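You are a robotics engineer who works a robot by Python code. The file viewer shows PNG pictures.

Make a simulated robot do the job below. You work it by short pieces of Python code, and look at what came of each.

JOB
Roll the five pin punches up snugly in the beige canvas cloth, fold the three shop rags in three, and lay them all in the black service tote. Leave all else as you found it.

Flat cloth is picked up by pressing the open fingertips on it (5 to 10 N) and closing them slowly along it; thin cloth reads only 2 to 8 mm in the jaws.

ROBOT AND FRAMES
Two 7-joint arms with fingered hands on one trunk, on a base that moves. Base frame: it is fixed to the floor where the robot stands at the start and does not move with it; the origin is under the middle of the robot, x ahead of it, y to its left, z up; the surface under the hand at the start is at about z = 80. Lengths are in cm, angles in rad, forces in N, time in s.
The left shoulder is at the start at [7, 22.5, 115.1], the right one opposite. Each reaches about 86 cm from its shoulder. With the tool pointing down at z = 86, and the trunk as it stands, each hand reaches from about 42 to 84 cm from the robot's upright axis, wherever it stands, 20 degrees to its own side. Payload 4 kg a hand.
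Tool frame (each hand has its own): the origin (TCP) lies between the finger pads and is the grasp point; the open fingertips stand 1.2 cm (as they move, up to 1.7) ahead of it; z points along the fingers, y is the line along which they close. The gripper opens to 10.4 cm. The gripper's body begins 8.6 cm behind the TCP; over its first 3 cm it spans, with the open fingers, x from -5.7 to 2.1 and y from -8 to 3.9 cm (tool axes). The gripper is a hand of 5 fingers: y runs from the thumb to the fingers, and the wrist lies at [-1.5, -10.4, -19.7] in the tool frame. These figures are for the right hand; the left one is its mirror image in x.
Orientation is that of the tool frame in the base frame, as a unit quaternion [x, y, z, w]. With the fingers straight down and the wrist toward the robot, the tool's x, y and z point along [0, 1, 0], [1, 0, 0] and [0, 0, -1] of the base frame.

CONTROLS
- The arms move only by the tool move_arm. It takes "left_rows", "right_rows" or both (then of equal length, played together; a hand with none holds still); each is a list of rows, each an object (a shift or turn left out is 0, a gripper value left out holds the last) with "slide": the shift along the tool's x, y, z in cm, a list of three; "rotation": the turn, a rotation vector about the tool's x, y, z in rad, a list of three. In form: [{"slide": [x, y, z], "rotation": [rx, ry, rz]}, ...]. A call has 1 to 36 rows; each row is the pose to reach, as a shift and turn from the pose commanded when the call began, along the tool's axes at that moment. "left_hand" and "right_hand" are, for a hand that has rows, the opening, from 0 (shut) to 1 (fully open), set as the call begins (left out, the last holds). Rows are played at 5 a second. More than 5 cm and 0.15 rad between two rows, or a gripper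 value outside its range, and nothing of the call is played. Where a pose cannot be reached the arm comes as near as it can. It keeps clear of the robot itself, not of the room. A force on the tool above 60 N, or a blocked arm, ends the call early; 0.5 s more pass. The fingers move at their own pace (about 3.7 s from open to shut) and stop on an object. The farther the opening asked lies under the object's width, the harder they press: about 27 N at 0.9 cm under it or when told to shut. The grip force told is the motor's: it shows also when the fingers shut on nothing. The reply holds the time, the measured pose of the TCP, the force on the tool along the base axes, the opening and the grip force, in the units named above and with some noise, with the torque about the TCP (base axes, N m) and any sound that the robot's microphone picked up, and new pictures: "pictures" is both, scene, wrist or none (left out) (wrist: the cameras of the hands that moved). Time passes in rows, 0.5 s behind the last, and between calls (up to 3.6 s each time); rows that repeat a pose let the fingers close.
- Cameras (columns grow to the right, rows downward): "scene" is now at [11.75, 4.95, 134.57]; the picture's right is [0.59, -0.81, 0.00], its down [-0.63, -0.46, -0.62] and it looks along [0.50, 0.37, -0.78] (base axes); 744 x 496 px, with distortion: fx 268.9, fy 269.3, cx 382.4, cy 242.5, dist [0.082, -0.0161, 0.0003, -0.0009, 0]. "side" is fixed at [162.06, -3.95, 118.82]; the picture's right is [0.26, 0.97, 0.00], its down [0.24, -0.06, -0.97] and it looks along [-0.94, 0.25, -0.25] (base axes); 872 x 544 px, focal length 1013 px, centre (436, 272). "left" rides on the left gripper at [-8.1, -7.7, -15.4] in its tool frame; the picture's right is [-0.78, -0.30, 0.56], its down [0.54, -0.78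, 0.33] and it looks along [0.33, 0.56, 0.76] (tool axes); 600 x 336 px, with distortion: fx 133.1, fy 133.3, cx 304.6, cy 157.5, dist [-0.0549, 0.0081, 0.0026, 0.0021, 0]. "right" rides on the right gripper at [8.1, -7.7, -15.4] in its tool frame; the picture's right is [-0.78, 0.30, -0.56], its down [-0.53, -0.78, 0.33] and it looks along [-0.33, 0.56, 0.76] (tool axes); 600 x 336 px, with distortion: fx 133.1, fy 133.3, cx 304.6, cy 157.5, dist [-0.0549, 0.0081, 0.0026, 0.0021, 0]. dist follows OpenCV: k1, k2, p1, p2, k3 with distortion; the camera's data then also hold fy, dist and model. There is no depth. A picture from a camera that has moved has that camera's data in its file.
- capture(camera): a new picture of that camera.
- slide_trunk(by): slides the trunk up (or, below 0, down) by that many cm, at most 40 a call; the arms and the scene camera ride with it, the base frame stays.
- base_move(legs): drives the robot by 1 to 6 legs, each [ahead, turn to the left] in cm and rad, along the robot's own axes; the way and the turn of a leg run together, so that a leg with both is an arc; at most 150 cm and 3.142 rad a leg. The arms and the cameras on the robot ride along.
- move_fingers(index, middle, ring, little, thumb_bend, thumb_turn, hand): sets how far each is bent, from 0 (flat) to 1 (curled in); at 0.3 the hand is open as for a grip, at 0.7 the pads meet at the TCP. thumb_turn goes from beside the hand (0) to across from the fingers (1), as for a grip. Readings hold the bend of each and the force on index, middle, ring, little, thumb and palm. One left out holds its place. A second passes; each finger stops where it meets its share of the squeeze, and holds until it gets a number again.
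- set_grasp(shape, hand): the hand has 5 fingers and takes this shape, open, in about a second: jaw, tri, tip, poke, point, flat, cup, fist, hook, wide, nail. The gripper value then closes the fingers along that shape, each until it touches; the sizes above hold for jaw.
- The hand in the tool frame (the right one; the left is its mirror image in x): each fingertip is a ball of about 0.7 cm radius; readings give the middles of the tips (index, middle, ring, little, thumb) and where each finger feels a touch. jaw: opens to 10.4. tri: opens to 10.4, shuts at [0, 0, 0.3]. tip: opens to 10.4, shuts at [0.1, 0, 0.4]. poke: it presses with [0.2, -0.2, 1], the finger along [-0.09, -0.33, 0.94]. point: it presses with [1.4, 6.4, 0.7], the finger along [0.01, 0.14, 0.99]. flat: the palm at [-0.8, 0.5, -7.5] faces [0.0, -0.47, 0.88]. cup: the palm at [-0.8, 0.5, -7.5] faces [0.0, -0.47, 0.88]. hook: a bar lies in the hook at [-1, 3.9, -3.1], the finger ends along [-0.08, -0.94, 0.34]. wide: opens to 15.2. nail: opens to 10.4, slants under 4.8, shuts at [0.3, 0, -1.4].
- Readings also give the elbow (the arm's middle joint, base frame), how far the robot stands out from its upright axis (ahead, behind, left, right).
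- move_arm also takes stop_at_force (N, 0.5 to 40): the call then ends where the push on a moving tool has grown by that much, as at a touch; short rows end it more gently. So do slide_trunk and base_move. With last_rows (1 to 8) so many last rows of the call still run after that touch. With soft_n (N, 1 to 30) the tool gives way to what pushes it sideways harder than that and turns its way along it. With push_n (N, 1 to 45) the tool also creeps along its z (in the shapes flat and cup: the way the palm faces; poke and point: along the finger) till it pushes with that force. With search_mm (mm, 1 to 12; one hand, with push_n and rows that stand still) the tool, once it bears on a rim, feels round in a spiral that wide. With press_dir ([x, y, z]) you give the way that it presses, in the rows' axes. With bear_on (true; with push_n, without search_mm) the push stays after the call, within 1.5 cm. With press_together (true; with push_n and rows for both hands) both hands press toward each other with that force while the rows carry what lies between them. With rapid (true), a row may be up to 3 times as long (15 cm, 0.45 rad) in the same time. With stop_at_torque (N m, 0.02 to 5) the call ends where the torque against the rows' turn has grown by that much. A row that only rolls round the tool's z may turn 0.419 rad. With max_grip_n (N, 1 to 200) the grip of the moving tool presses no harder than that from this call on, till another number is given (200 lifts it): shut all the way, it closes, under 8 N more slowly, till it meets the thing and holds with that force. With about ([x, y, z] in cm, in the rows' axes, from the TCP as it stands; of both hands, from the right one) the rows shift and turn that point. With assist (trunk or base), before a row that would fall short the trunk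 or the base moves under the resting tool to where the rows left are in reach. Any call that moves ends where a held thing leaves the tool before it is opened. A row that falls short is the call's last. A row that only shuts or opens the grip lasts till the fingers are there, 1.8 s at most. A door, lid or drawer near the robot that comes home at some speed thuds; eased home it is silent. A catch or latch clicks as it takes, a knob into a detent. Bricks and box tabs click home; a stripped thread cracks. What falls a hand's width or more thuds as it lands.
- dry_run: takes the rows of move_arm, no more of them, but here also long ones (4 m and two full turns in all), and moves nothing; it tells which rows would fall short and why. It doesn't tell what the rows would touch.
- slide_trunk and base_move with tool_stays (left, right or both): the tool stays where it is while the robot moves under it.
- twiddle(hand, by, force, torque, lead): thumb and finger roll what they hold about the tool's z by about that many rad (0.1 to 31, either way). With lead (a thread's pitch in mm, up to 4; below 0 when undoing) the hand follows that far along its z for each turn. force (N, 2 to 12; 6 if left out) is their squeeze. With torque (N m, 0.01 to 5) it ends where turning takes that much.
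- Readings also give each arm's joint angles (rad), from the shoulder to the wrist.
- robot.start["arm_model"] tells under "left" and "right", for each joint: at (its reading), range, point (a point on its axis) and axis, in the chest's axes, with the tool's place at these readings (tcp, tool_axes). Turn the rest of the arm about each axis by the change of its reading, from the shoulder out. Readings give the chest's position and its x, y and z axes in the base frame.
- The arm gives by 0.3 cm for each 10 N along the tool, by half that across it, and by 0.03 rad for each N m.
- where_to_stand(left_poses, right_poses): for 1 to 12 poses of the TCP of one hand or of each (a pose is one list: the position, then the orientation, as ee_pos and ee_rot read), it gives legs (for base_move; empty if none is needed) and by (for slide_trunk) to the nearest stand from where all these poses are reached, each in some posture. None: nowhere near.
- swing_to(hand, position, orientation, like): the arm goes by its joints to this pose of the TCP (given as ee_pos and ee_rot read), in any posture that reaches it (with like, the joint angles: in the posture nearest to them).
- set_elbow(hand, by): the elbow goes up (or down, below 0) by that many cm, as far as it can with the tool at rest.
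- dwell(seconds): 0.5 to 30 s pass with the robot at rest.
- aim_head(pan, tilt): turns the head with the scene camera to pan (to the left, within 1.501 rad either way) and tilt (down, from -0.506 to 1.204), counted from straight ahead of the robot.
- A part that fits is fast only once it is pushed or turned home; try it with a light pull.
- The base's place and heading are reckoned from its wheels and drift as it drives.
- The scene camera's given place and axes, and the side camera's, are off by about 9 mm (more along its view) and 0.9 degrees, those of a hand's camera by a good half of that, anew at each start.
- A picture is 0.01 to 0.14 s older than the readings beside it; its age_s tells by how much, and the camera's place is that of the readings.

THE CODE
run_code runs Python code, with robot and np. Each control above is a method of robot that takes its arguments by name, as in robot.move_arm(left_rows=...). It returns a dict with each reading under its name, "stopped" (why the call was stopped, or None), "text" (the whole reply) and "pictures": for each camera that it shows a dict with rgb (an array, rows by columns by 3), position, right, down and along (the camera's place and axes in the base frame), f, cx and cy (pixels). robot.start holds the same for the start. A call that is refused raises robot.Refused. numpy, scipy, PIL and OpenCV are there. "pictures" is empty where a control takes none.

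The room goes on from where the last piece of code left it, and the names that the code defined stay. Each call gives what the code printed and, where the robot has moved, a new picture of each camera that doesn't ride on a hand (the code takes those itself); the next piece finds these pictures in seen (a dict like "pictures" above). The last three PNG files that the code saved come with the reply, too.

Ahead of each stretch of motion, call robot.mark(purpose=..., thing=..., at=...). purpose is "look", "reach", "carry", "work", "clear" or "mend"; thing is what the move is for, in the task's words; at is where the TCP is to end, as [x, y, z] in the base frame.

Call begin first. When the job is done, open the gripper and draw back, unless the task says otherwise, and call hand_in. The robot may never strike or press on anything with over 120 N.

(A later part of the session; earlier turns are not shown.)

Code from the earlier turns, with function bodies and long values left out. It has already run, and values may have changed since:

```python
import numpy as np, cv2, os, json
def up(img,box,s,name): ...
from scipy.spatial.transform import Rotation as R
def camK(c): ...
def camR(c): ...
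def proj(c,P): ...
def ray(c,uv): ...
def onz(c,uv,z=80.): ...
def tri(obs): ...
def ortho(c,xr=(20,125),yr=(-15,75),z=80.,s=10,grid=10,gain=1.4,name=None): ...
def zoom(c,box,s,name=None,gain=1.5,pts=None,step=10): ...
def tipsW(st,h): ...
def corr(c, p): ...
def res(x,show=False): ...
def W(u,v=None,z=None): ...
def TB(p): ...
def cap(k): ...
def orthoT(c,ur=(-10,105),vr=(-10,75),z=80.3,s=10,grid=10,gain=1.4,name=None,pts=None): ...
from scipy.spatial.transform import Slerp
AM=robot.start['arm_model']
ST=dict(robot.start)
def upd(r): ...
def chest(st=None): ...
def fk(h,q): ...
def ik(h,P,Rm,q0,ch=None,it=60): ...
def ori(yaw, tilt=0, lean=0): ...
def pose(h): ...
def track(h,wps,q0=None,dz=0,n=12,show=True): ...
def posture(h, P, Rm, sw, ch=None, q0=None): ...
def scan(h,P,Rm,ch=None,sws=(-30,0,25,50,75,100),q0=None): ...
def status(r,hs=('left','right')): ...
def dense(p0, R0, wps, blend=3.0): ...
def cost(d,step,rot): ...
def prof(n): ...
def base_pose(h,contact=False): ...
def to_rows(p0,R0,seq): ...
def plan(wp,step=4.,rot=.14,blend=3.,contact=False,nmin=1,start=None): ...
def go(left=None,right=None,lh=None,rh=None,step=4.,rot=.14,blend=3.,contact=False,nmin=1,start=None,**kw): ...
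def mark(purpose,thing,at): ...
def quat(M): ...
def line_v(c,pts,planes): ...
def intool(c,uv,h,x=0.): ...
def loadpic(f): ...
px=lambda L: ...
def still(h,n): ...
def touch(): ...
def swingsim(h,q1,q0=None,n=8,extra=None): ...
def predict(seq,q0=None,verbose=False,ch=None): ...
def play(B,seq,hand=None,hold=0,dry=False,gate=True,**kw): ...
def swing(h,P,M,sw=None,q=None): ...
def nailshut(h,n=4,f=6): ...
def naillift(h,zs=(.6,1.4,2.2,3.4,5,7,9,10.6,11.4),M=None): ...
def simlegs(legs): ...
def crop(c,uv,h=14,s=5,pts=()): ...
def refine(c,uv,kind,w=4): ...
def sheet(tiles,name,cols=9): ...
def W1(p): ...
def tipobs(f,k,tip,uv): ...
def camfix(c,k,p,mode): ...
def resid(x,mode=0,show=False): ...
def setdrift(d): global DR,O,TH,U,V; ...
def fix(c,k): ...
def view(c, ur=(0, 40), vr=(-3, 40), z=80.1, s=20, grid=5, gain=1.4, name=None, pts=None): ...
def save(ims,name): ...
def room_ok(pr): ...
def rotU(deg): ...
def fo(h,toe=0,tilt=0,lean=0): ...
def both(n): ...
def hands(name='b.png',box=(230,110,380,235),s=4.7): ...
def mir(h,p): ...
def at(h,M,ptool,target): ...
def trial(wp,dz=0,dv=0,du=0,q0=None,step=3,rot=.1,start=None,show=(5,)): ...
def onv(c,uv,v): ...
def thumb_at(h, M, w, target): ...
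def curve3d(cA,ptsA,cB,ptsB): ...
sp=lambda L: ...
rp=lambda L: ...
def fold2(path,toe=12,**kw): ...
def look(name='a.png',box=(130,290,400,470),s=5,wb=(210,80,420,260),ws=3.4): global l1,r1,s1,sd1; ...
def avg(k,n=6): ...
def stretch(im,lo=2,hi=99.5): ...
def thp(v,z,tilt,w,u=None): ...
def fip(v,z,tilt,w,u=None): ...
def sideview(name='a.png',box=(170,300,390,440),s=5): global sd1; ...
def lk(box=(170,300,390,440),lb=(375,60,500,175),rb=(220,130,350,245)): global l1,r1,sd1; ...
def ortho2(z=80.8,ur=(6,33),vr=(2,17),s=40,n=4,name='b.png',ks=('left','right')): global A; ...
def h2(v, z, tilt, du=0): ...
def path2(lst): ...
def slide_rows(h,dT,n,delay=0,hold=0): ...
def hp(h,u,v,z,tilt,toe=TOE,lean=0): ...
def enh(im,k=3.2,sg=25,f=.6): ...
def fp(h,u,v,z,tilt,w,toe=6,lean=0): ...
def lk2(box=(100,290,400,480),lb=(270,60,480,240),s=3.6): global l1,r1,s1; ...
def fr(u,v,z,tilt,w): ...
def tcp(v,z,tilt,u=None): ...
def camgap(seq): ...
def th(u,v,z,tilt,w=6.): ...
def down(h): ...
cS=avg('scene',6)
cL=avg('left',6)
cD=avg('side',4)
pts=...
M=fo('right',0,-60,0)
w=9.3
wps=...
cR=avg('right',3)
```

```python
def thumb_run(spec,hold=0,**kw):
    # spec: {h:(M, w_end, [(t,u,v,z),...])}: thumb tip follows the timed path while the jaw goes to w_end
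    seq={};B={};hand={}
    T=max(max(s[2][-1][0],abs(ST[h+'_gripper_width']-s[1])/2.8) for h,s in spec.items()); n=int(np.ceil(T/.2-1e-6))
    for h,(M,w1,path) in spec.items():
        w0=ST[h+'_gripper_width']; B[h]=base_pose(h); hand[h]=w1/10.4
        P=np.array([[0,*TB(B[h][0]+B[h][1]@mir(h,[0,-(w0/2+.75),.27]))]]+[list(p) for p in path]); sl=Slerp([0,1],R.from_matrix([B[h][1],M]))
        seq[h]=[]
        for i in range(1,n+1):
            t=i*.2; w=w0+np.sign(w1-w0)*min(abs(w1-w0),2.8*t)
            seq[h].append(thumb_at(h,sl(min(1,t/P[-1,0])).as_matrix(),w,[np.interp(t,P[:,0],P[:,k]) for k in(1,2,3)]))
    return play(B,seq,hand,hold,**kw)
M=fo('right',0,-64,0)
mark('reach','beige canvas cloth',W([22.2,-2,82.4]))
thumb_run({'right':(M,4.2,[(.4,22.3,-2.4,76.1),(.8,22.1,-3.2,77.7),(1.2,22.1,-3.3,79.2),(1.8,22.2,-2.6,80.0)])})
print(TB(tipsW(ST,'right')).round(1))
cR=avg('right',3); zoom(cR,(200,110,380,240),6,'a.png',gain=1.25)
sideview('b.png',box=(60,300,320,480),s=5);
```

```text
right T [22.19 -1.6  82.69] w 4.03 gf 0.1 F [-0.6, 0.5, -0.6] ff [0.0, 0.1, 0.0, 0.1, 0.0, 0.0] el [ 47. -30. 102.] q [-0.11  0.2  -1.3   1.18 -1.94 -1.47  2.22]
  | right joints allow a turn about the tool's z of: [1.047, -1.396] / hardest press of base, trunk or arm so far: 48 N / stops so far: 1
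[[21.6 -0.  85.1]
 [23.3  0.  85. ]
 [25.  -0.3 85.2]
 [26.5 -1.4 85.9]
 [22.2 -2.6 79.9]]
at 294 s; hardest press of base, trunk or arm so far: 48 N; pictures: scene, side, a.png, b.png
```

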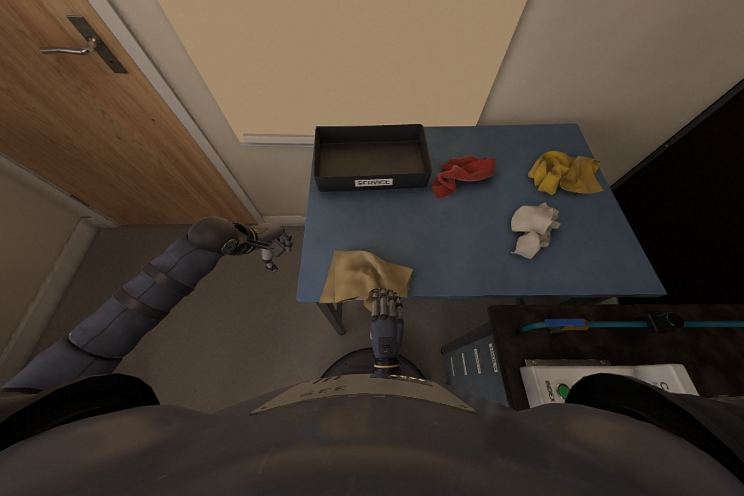

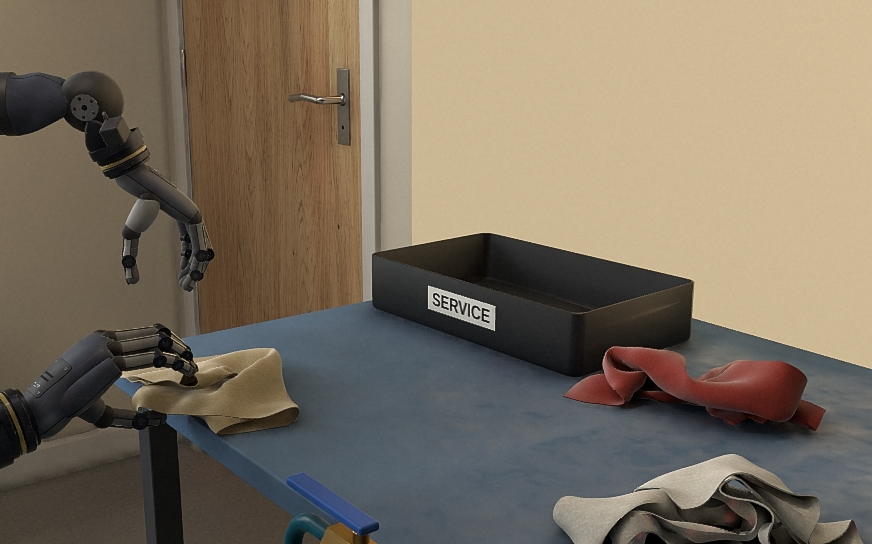

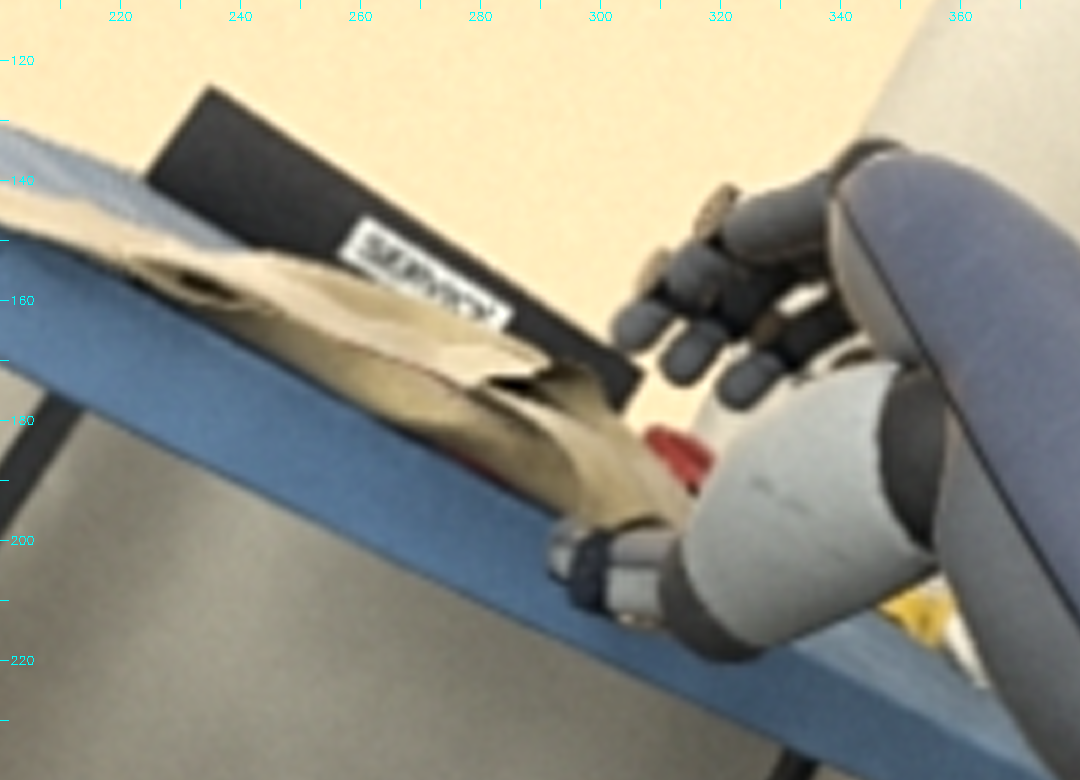

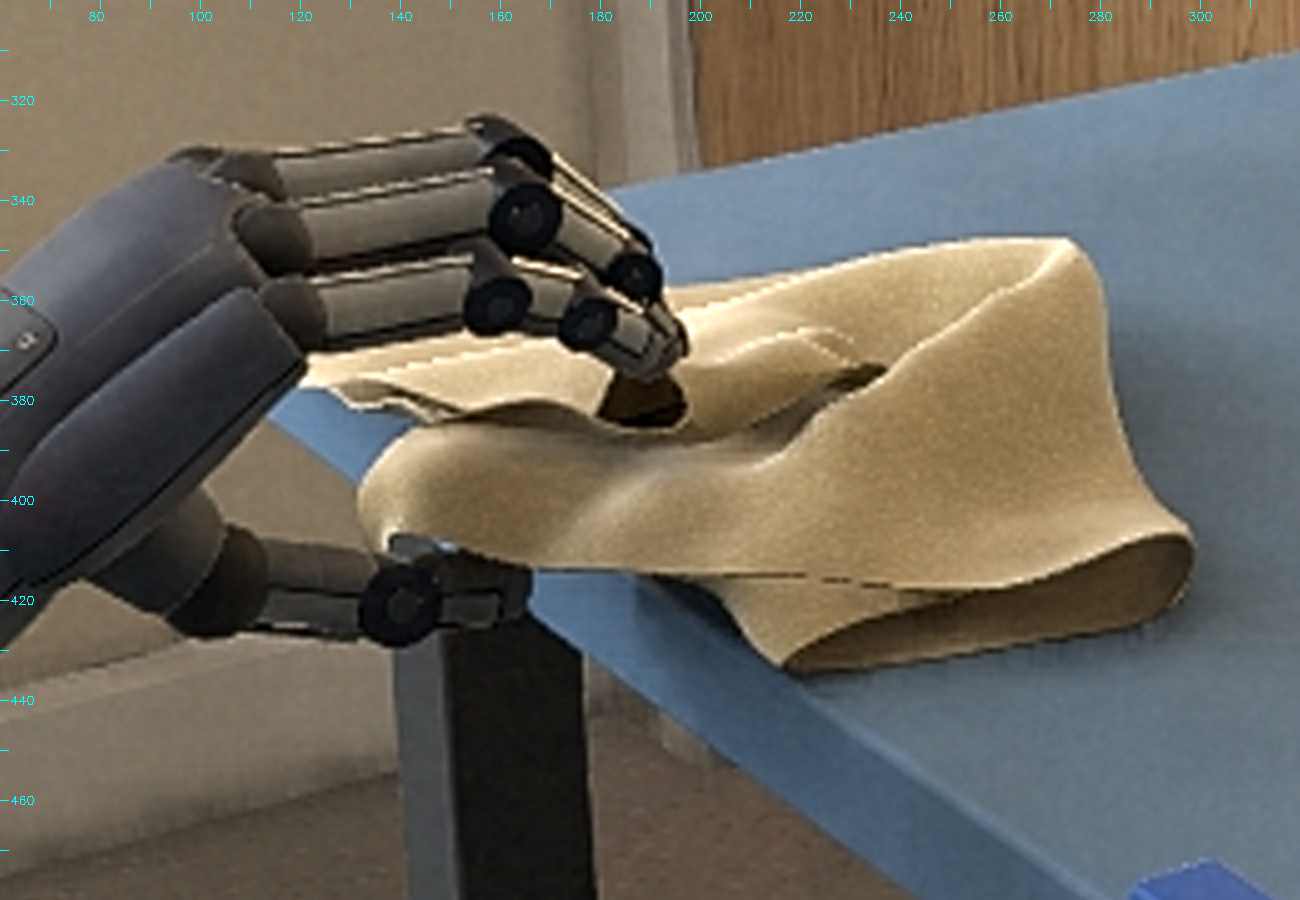

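```python
M=fo('right',0,-62,0)
mark('reach','beige canvas cloth',W([22.,-2.2,82.1]))
thumb_run({'right':(M,0,[(.6,22.0,-2.3,80.9),(1.4,22.0,-2.4,81.4)])},hold=2)
print(TB(tipsW(ST,'right')).round(1))
cR=avg('right',3); zoom(cR,(200,110,380,240),6,'a.png',gain=1.25)
sideview('b.png',box=(60,300,320,480),s=5);
wps=[hp('right',25,-1.5,86,-52,0,12),hp('right',31,0.5,89.5,-42,0,28)]
go(right=wps,dry=True)
```

```text
right T [21.96 -2.27 82.23] w 0.0 gf 22.2 F [-2.3, 2.2, 1.4] ff [0.0, 0.0, 0.1, 0.1, 0.0, 0.0] el [ 47. -30. 102.] q [-0.12  0.2  -1.3   1.19 -1.92 -1.46  2.21]
  | right joints allow a turn about the tool's z of: [1.047, -1.396] / hardest press of base, trunk or arm so far: 48 N / stops so far: 1
[[21.4 -1.7 82.3]
 [23.3 -2.  82.1]
 [24.8 -2.3 82.2]
 [26.2 -3.1 83. ]
 [22.  -2.3 81.6]]
 pred right n 6 err 0.0 margin 0.53 q [-0.03  0.87 -1.27  1.92 -1.61 -0.88  2.47] elbow end [ 66. -28. 111.] min [ 50. -31. 102.] max [ 66. -28. 111.]
 dry: None | every row is in reach
at 297 s; hardest press of base, trunk or arm so far: 48 N; pictures: scene, side, a.png, b.png
```

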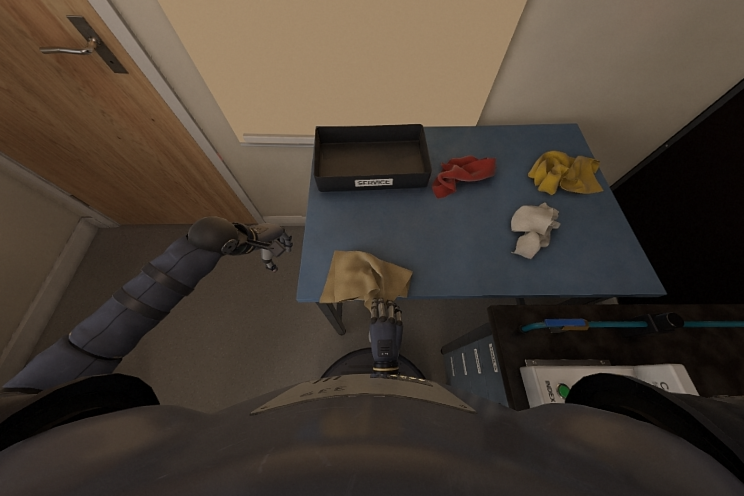

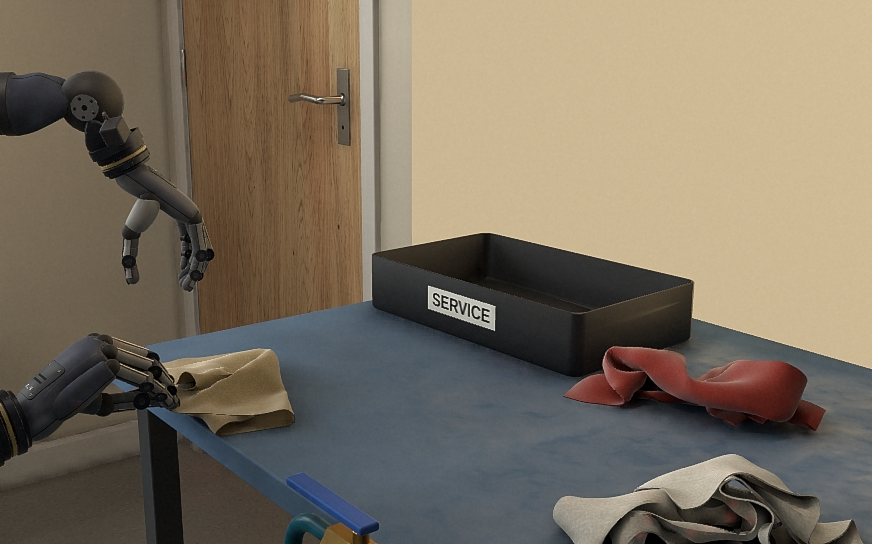

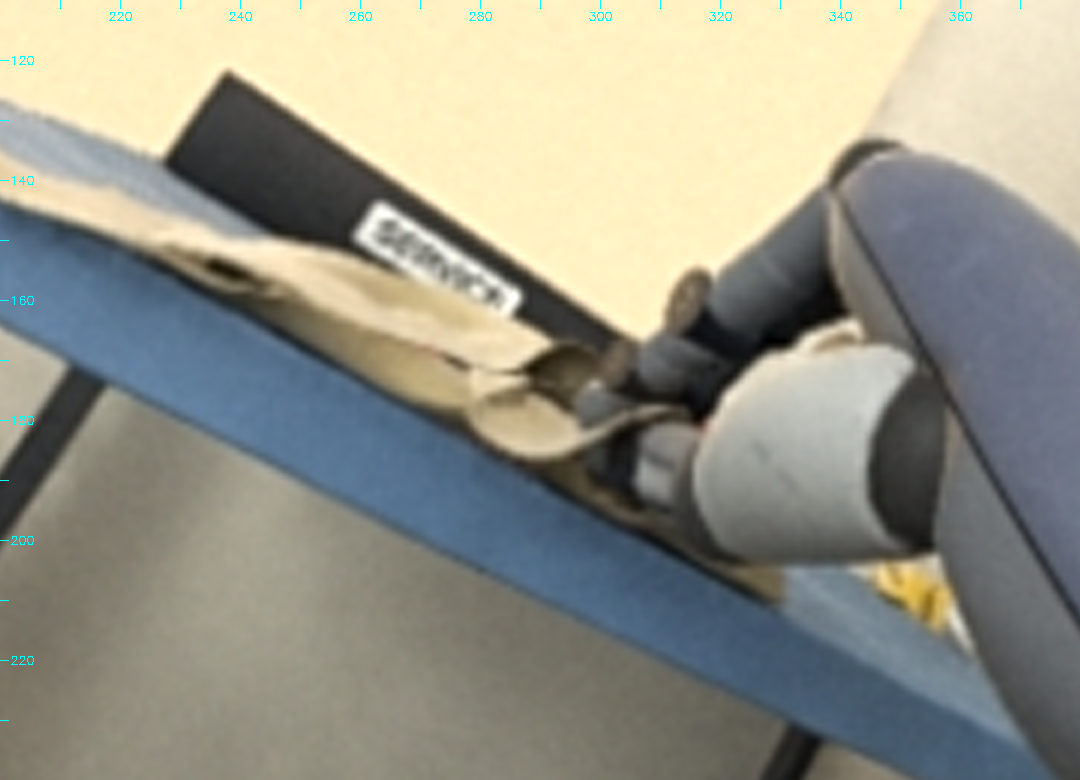

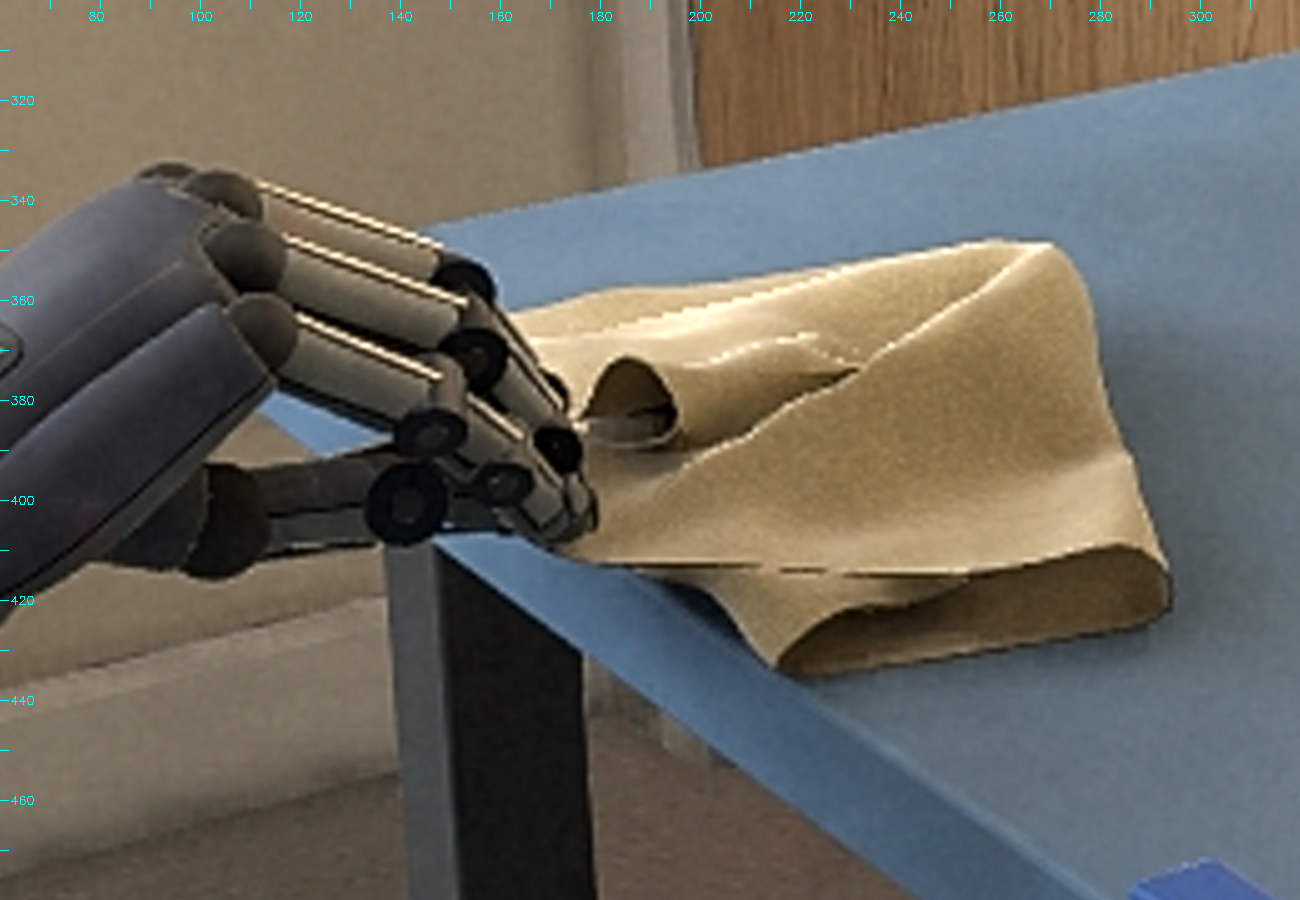

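```python
wr=[hp('right',24.5,-0.8,86,-54,0,10),hp('right',31,2.5,90,-42,0,26)]
wl=[hp('left',1,-2,88,-20,6,10),hp('left',11,-5.5,85.5,-52,0,18)]
B,seq,n=plan({'left':wl,'right':wr},nmin=10); print(n,camgap(seq).round(0))
pr=go(left=wl,right=wr,nmin=10,dry=True)
```

```text
10 [31. 27. 23. 20. 18. 17. 17. 18. 19. 20.]
 pred left n 10 err 0.0 margin 0.24 q [-0.83 -0.16 -0.03  1.67 -0.47  0.75  0.41] elbow end [  2. -48. 111.] min [-24. -49. 109.] max [  2. -26. 111.]
 pred right n 10 err 0.0 margin 0.58 q [-0.01  0.85 -1.23  1.93 -1.53 -0.85  2.39] elbow end [ 66. -27. 111.] min [ 49. -31. 102.] max [ 66. -27. 111.]
 dry: None | every row is in reach
at 297 s; hardest press of base, trunk or arm so far: 48 N; pictures: scene, side
```

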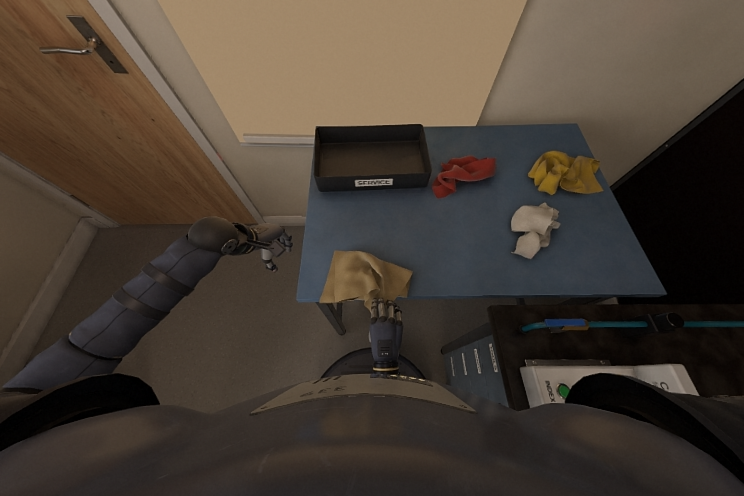

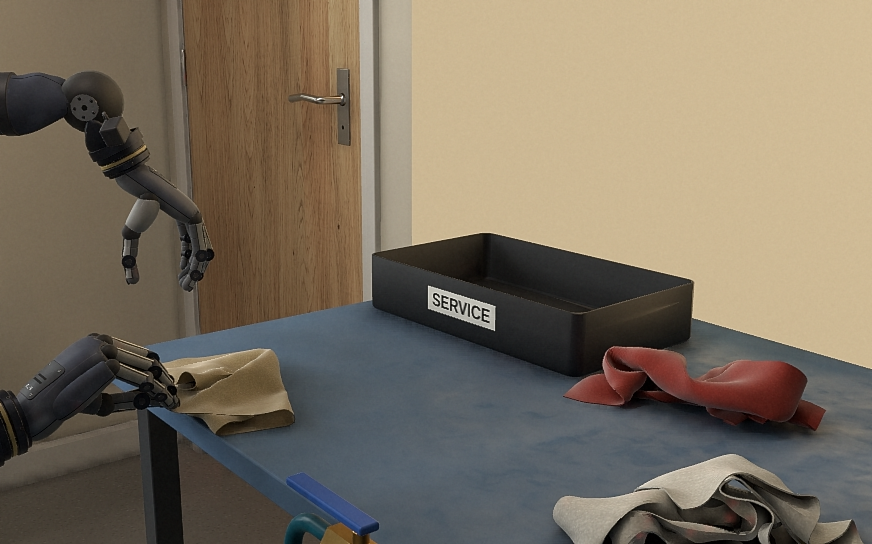

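```python
mark('work','beige canvas cloth',wr[-1][0])
go(left=wl,right=wr,nmin=11)
cR=avg('right',3); cL=avg('left',3); cS=avg('scene',3); cD=avg('side',2)
save([zoom(cL,(230,80,450,260),4,gain=1.3),zoom(cR,(160,80,380,260),4,gain=1.25)],'a.png')
zoom(cD,(60,260,400,480),4,'b.png',gain=1.35); zoom(cS,(300,225,430,335),9,gain=1.7,name='c.png');
```

```text
left T [10.96 -5.53 85.5 ] w 4.93 gf 0.2 F [1.5, -2.1, 0.9] ff [0.2, 0.0, 0.1, 0.1, 0.1, 0.0] el [ -1. -48. 110.] q [-0.82 -0.06 -0.13  1.67 -0.26  0.72  0.26]
right T [31.07  2.47 89.96] w 0.0 gf 21.8 F [-1.7, 0.4, 0.5] ff [0.1, 0.1, 0.0, 0.0, 0.1, 0.0] el [ 66. -27. 111.] q [-0.01  0.85 -1.24  1.92 -1.54 -0.86  2.4 ]
  | left joints allow a turn about the tool's z of: [1.745, -0.175] / right joints allow a turn about the tool's z of: [3.142, -2.618] / hardest press of base, trunk or arm so far: 48 N / stops so far: 1
at 300 s; hardest press of base, trunk or arm so far: 48 N; pictures: scene, side, a.png, b.png, c.png
```

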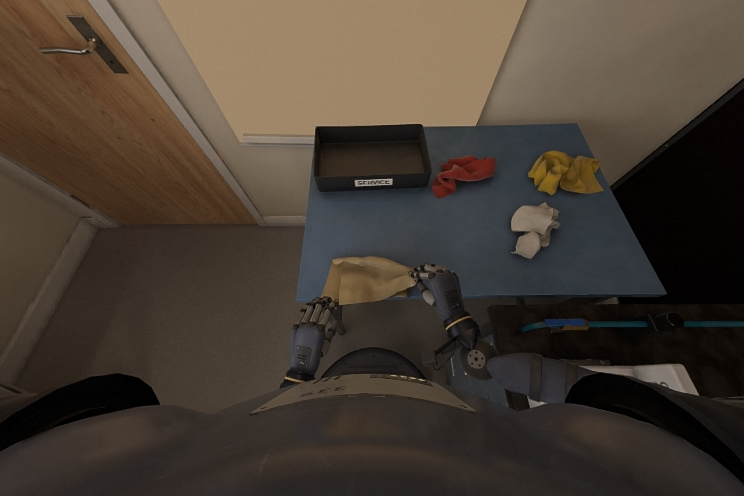

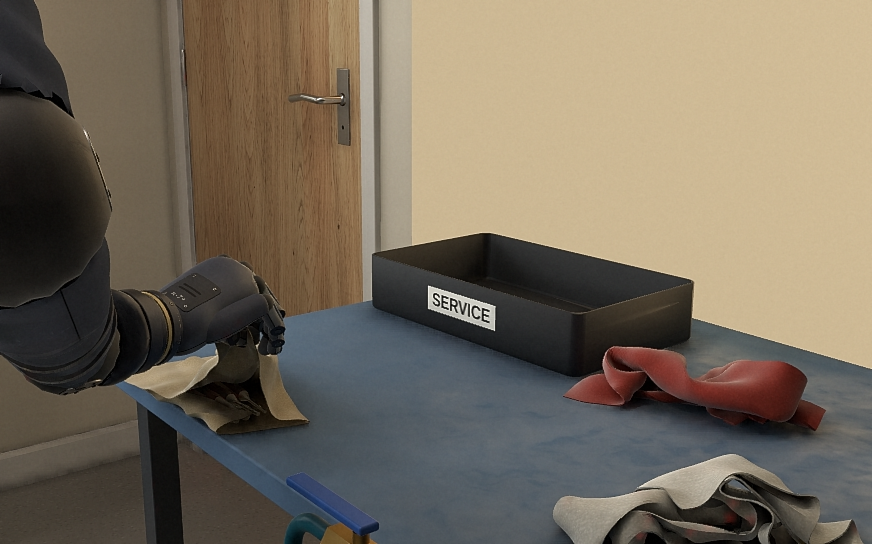

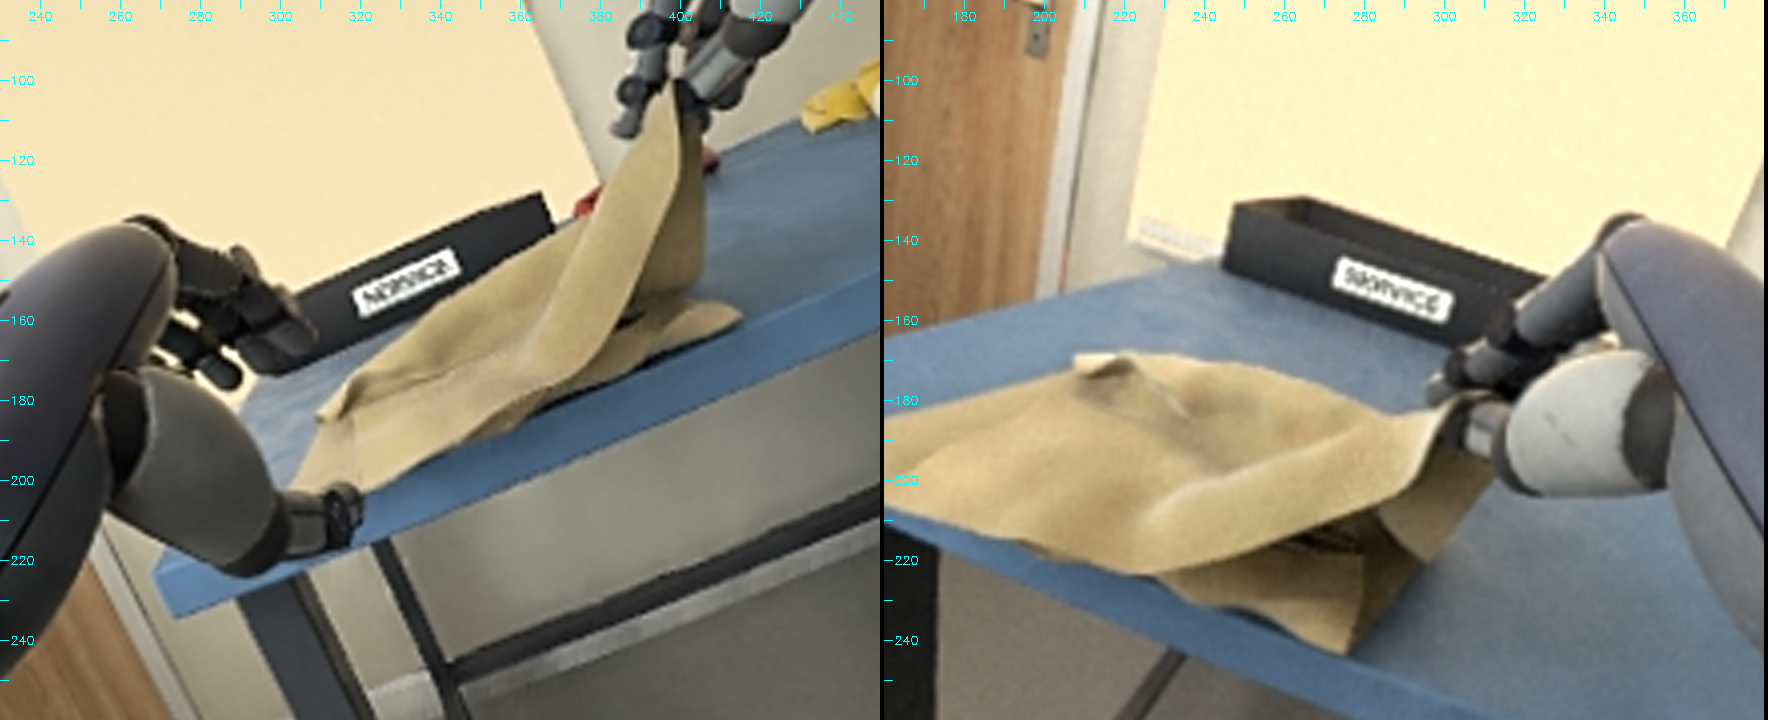

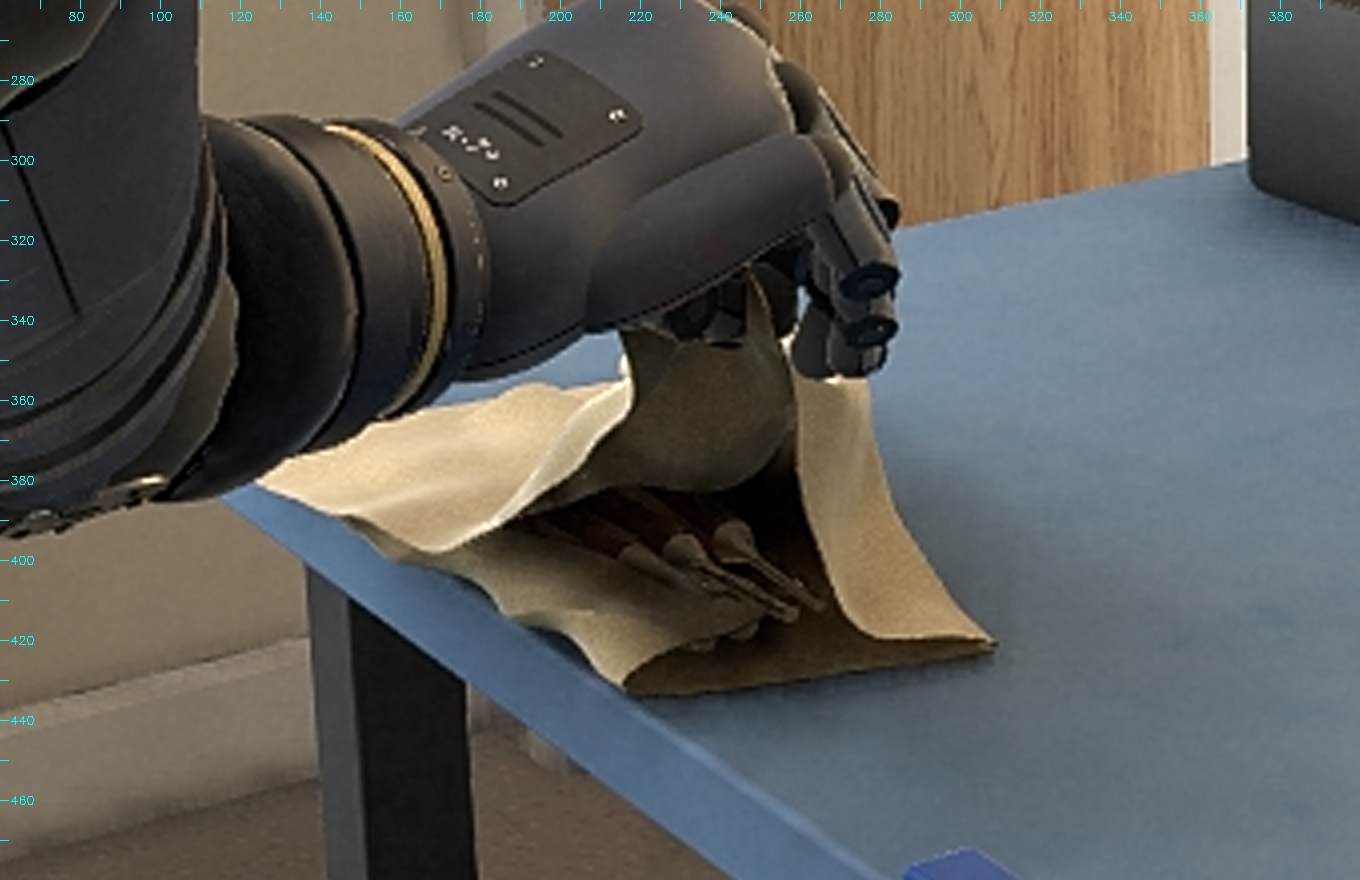

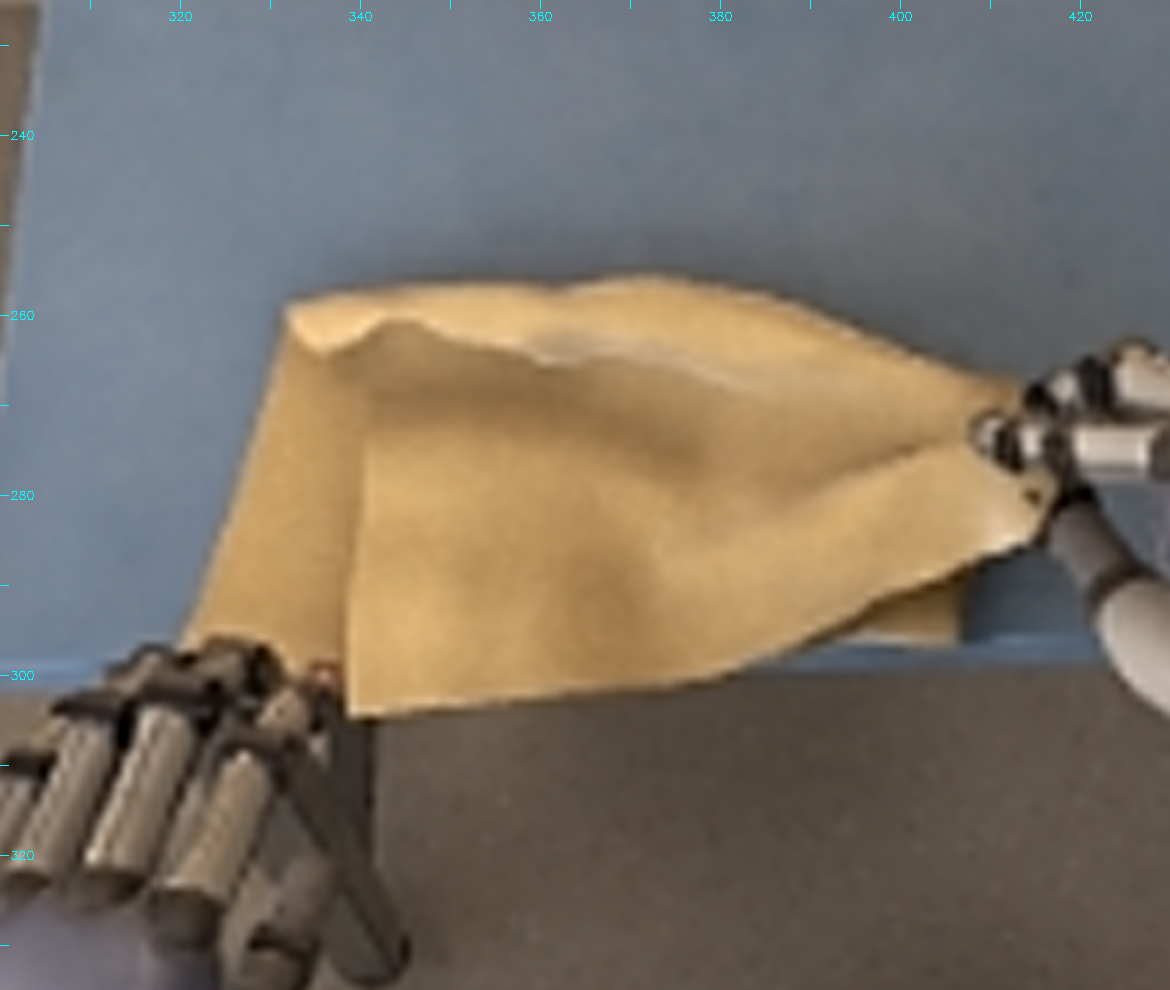

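```python
for nm,o in {'A':[(cS,(338.6,304.5)),(cL,(320.5,203.5))],'mid':[(cS,(378,300.5)),(cR,(224,223.5)),(cD,(168,398))],'flapC':[(cR,(279.5,218)),(cD,(251,413))],'ff':[(cS,(413,268)),(cD,(308.5,421.5))]}.items():
    p,e=tri(o); print(nm,TB(p).round(2),e)
for uv in [(265,411.5),(258,413),(247,417),(237,421),(244,394),(231,398),(217,398)]: print(uv,TB(onz(cD,[uv],80.55))[0].round(1))
wr=[hp('right',33,-6,87.5,-48,0,26)]
wl=[thumb_at('left',fo('left',0,-55,12),4.9,[14,-7,77])]
B,seq,n=plan({'left':wl,'right':wr},nmin=7); print(n,camgap(seq).round(0))
pr=go(left=wl,right=wr,nmin=7,dry=True)
print(np.array(AM['left']['range']).round(2).tolist())
```

```text
A [11.33 -1.86 80.48] [0.12, 0.12]
mid [22.27 -1.41 81.82] [0.29, 0.4, 0.18]
flapC [29.35  3.77 81.42] [0.09, 0.09]
ff [32.32  8.3  80.29] [0.01, 0.01]
(265, 411.5) [28.1  5.9 80.6]
(258, 413) [28.   5.2 80.6]
(247, 417) [28.3  3.8 80.6]
(237, 421) [28.6  2.6 80.6]
(244, 394) [22.6  6.5 80.6]
(231, 398) [22.8  4.9 80.6]
(217, 398) [21.9  3.8 80.6]
7 [20. 19. 18. 18. 17. 17. 17.]
 pred left n 7 err 0.0 margin 0.20 q [-0.67 -0.2  -0.07  1.32 -0.27  0.94  0.08] elbow end [  4. -44. 108.] min [ -0. -48. 108.] max [  4. -44. 110.]
 pred right n 7 err 0.0 margin 0.43 q [-0.15  0.86 -1.34  1.8  -1.86 -1.11  2.58] elbow end [ 66. -30. 111.] min [ 66. -30. 111.] max [ 66. -28. 111.]
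 dry: None | every row is in reach
[[-1.15, 2.97], [-0.4, 2.57], [-2.57, 2.57], [0.03, 2.51], [-2.86, 2.86], [-2.01, 2.01], [-3.0, 3.0]]
at 300 s; hardest press of base, trunk or arm so far: 48 N; pictures: scene, side
```

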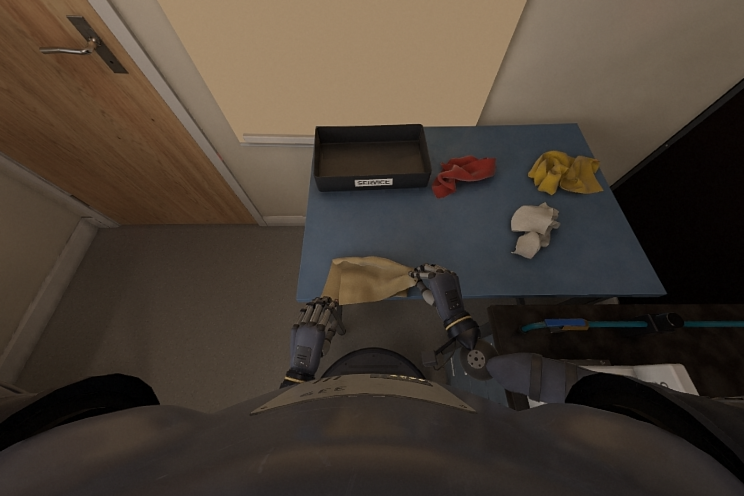

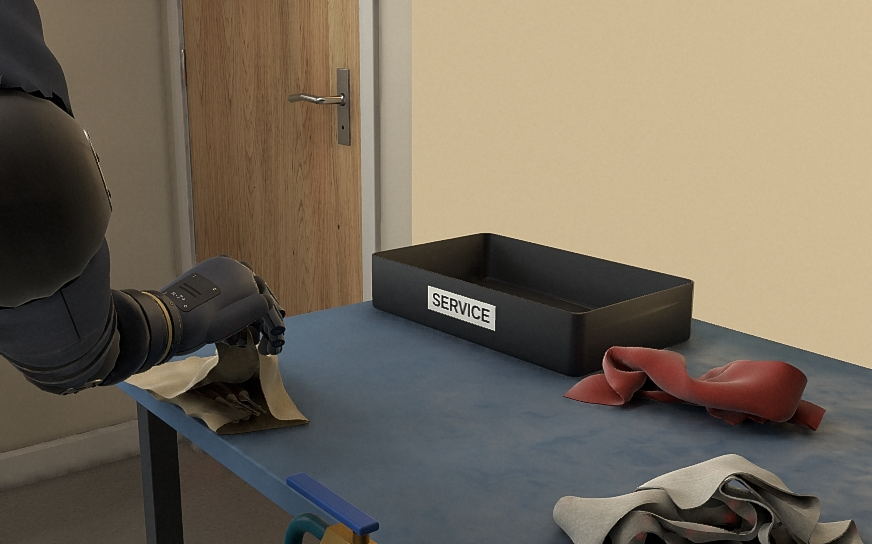

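```python
mark('work','beige canvas cloth',wr[-1][0])
go(left=wl,right=wr,nmin=8)
def four(bl=(230,80,450,260),br=(160,80,380,260),bd=(60,260,400,480),bs=(300,225,430,335),n=3):
    global cR,cL,cS,cD
    cR=avg('right',n); cL=avg('left',n); cS=avg('scene',n); cD=avg('side',2)
    save([zoom(cL,bl,880/(bl[2]-bl[0]),gain=1.3),zoom(cR,br,880/(br[2]-br[0]),gain=1.25)],'a.png')
    zoom(cD,bd,1200/(bd[2]-bd[0]),'b.png',gain=1.35); zoom(cS,bs,1100/(bs[2]-bs[0]),gain=1.7,name='c.png')
four()
```

```text
left T [13.96 -5.34 79.81] w 4.93 gf 0.1 F [2.5, -1.9, 1.3] ff [0.0, 0.0, 0.1, 0.0, 0.0, 0.0] el [  0. -44. 107.] q [-0.65 -0.08 -0.24  1.31 -0.01  0.93 -0.08]
right T [33.03 -6.04 87.49] w 0.0 gf 22.0 F [-1.4, 1.1, -0.3] ff [0.1, 0.0, 0.0, 0.1, 0.0, 0.0] el [ 66. -30. 111.] q [-0.15  0.86 -1.34  1.81 -1.86 -1.11  2.57]
  | left joints allow a turn about the tool's z of: [4.538, 0.0] / right joints allow a turn about the tool's z of: [3.491, -3.316] / hardest press of base, trunk or arm so far: 48 N / stops so far: 1
at 302 s; hardest press of base, trunk or arm so far: 48 N; pictures: scene, side, a.png, b.png, c.png
```

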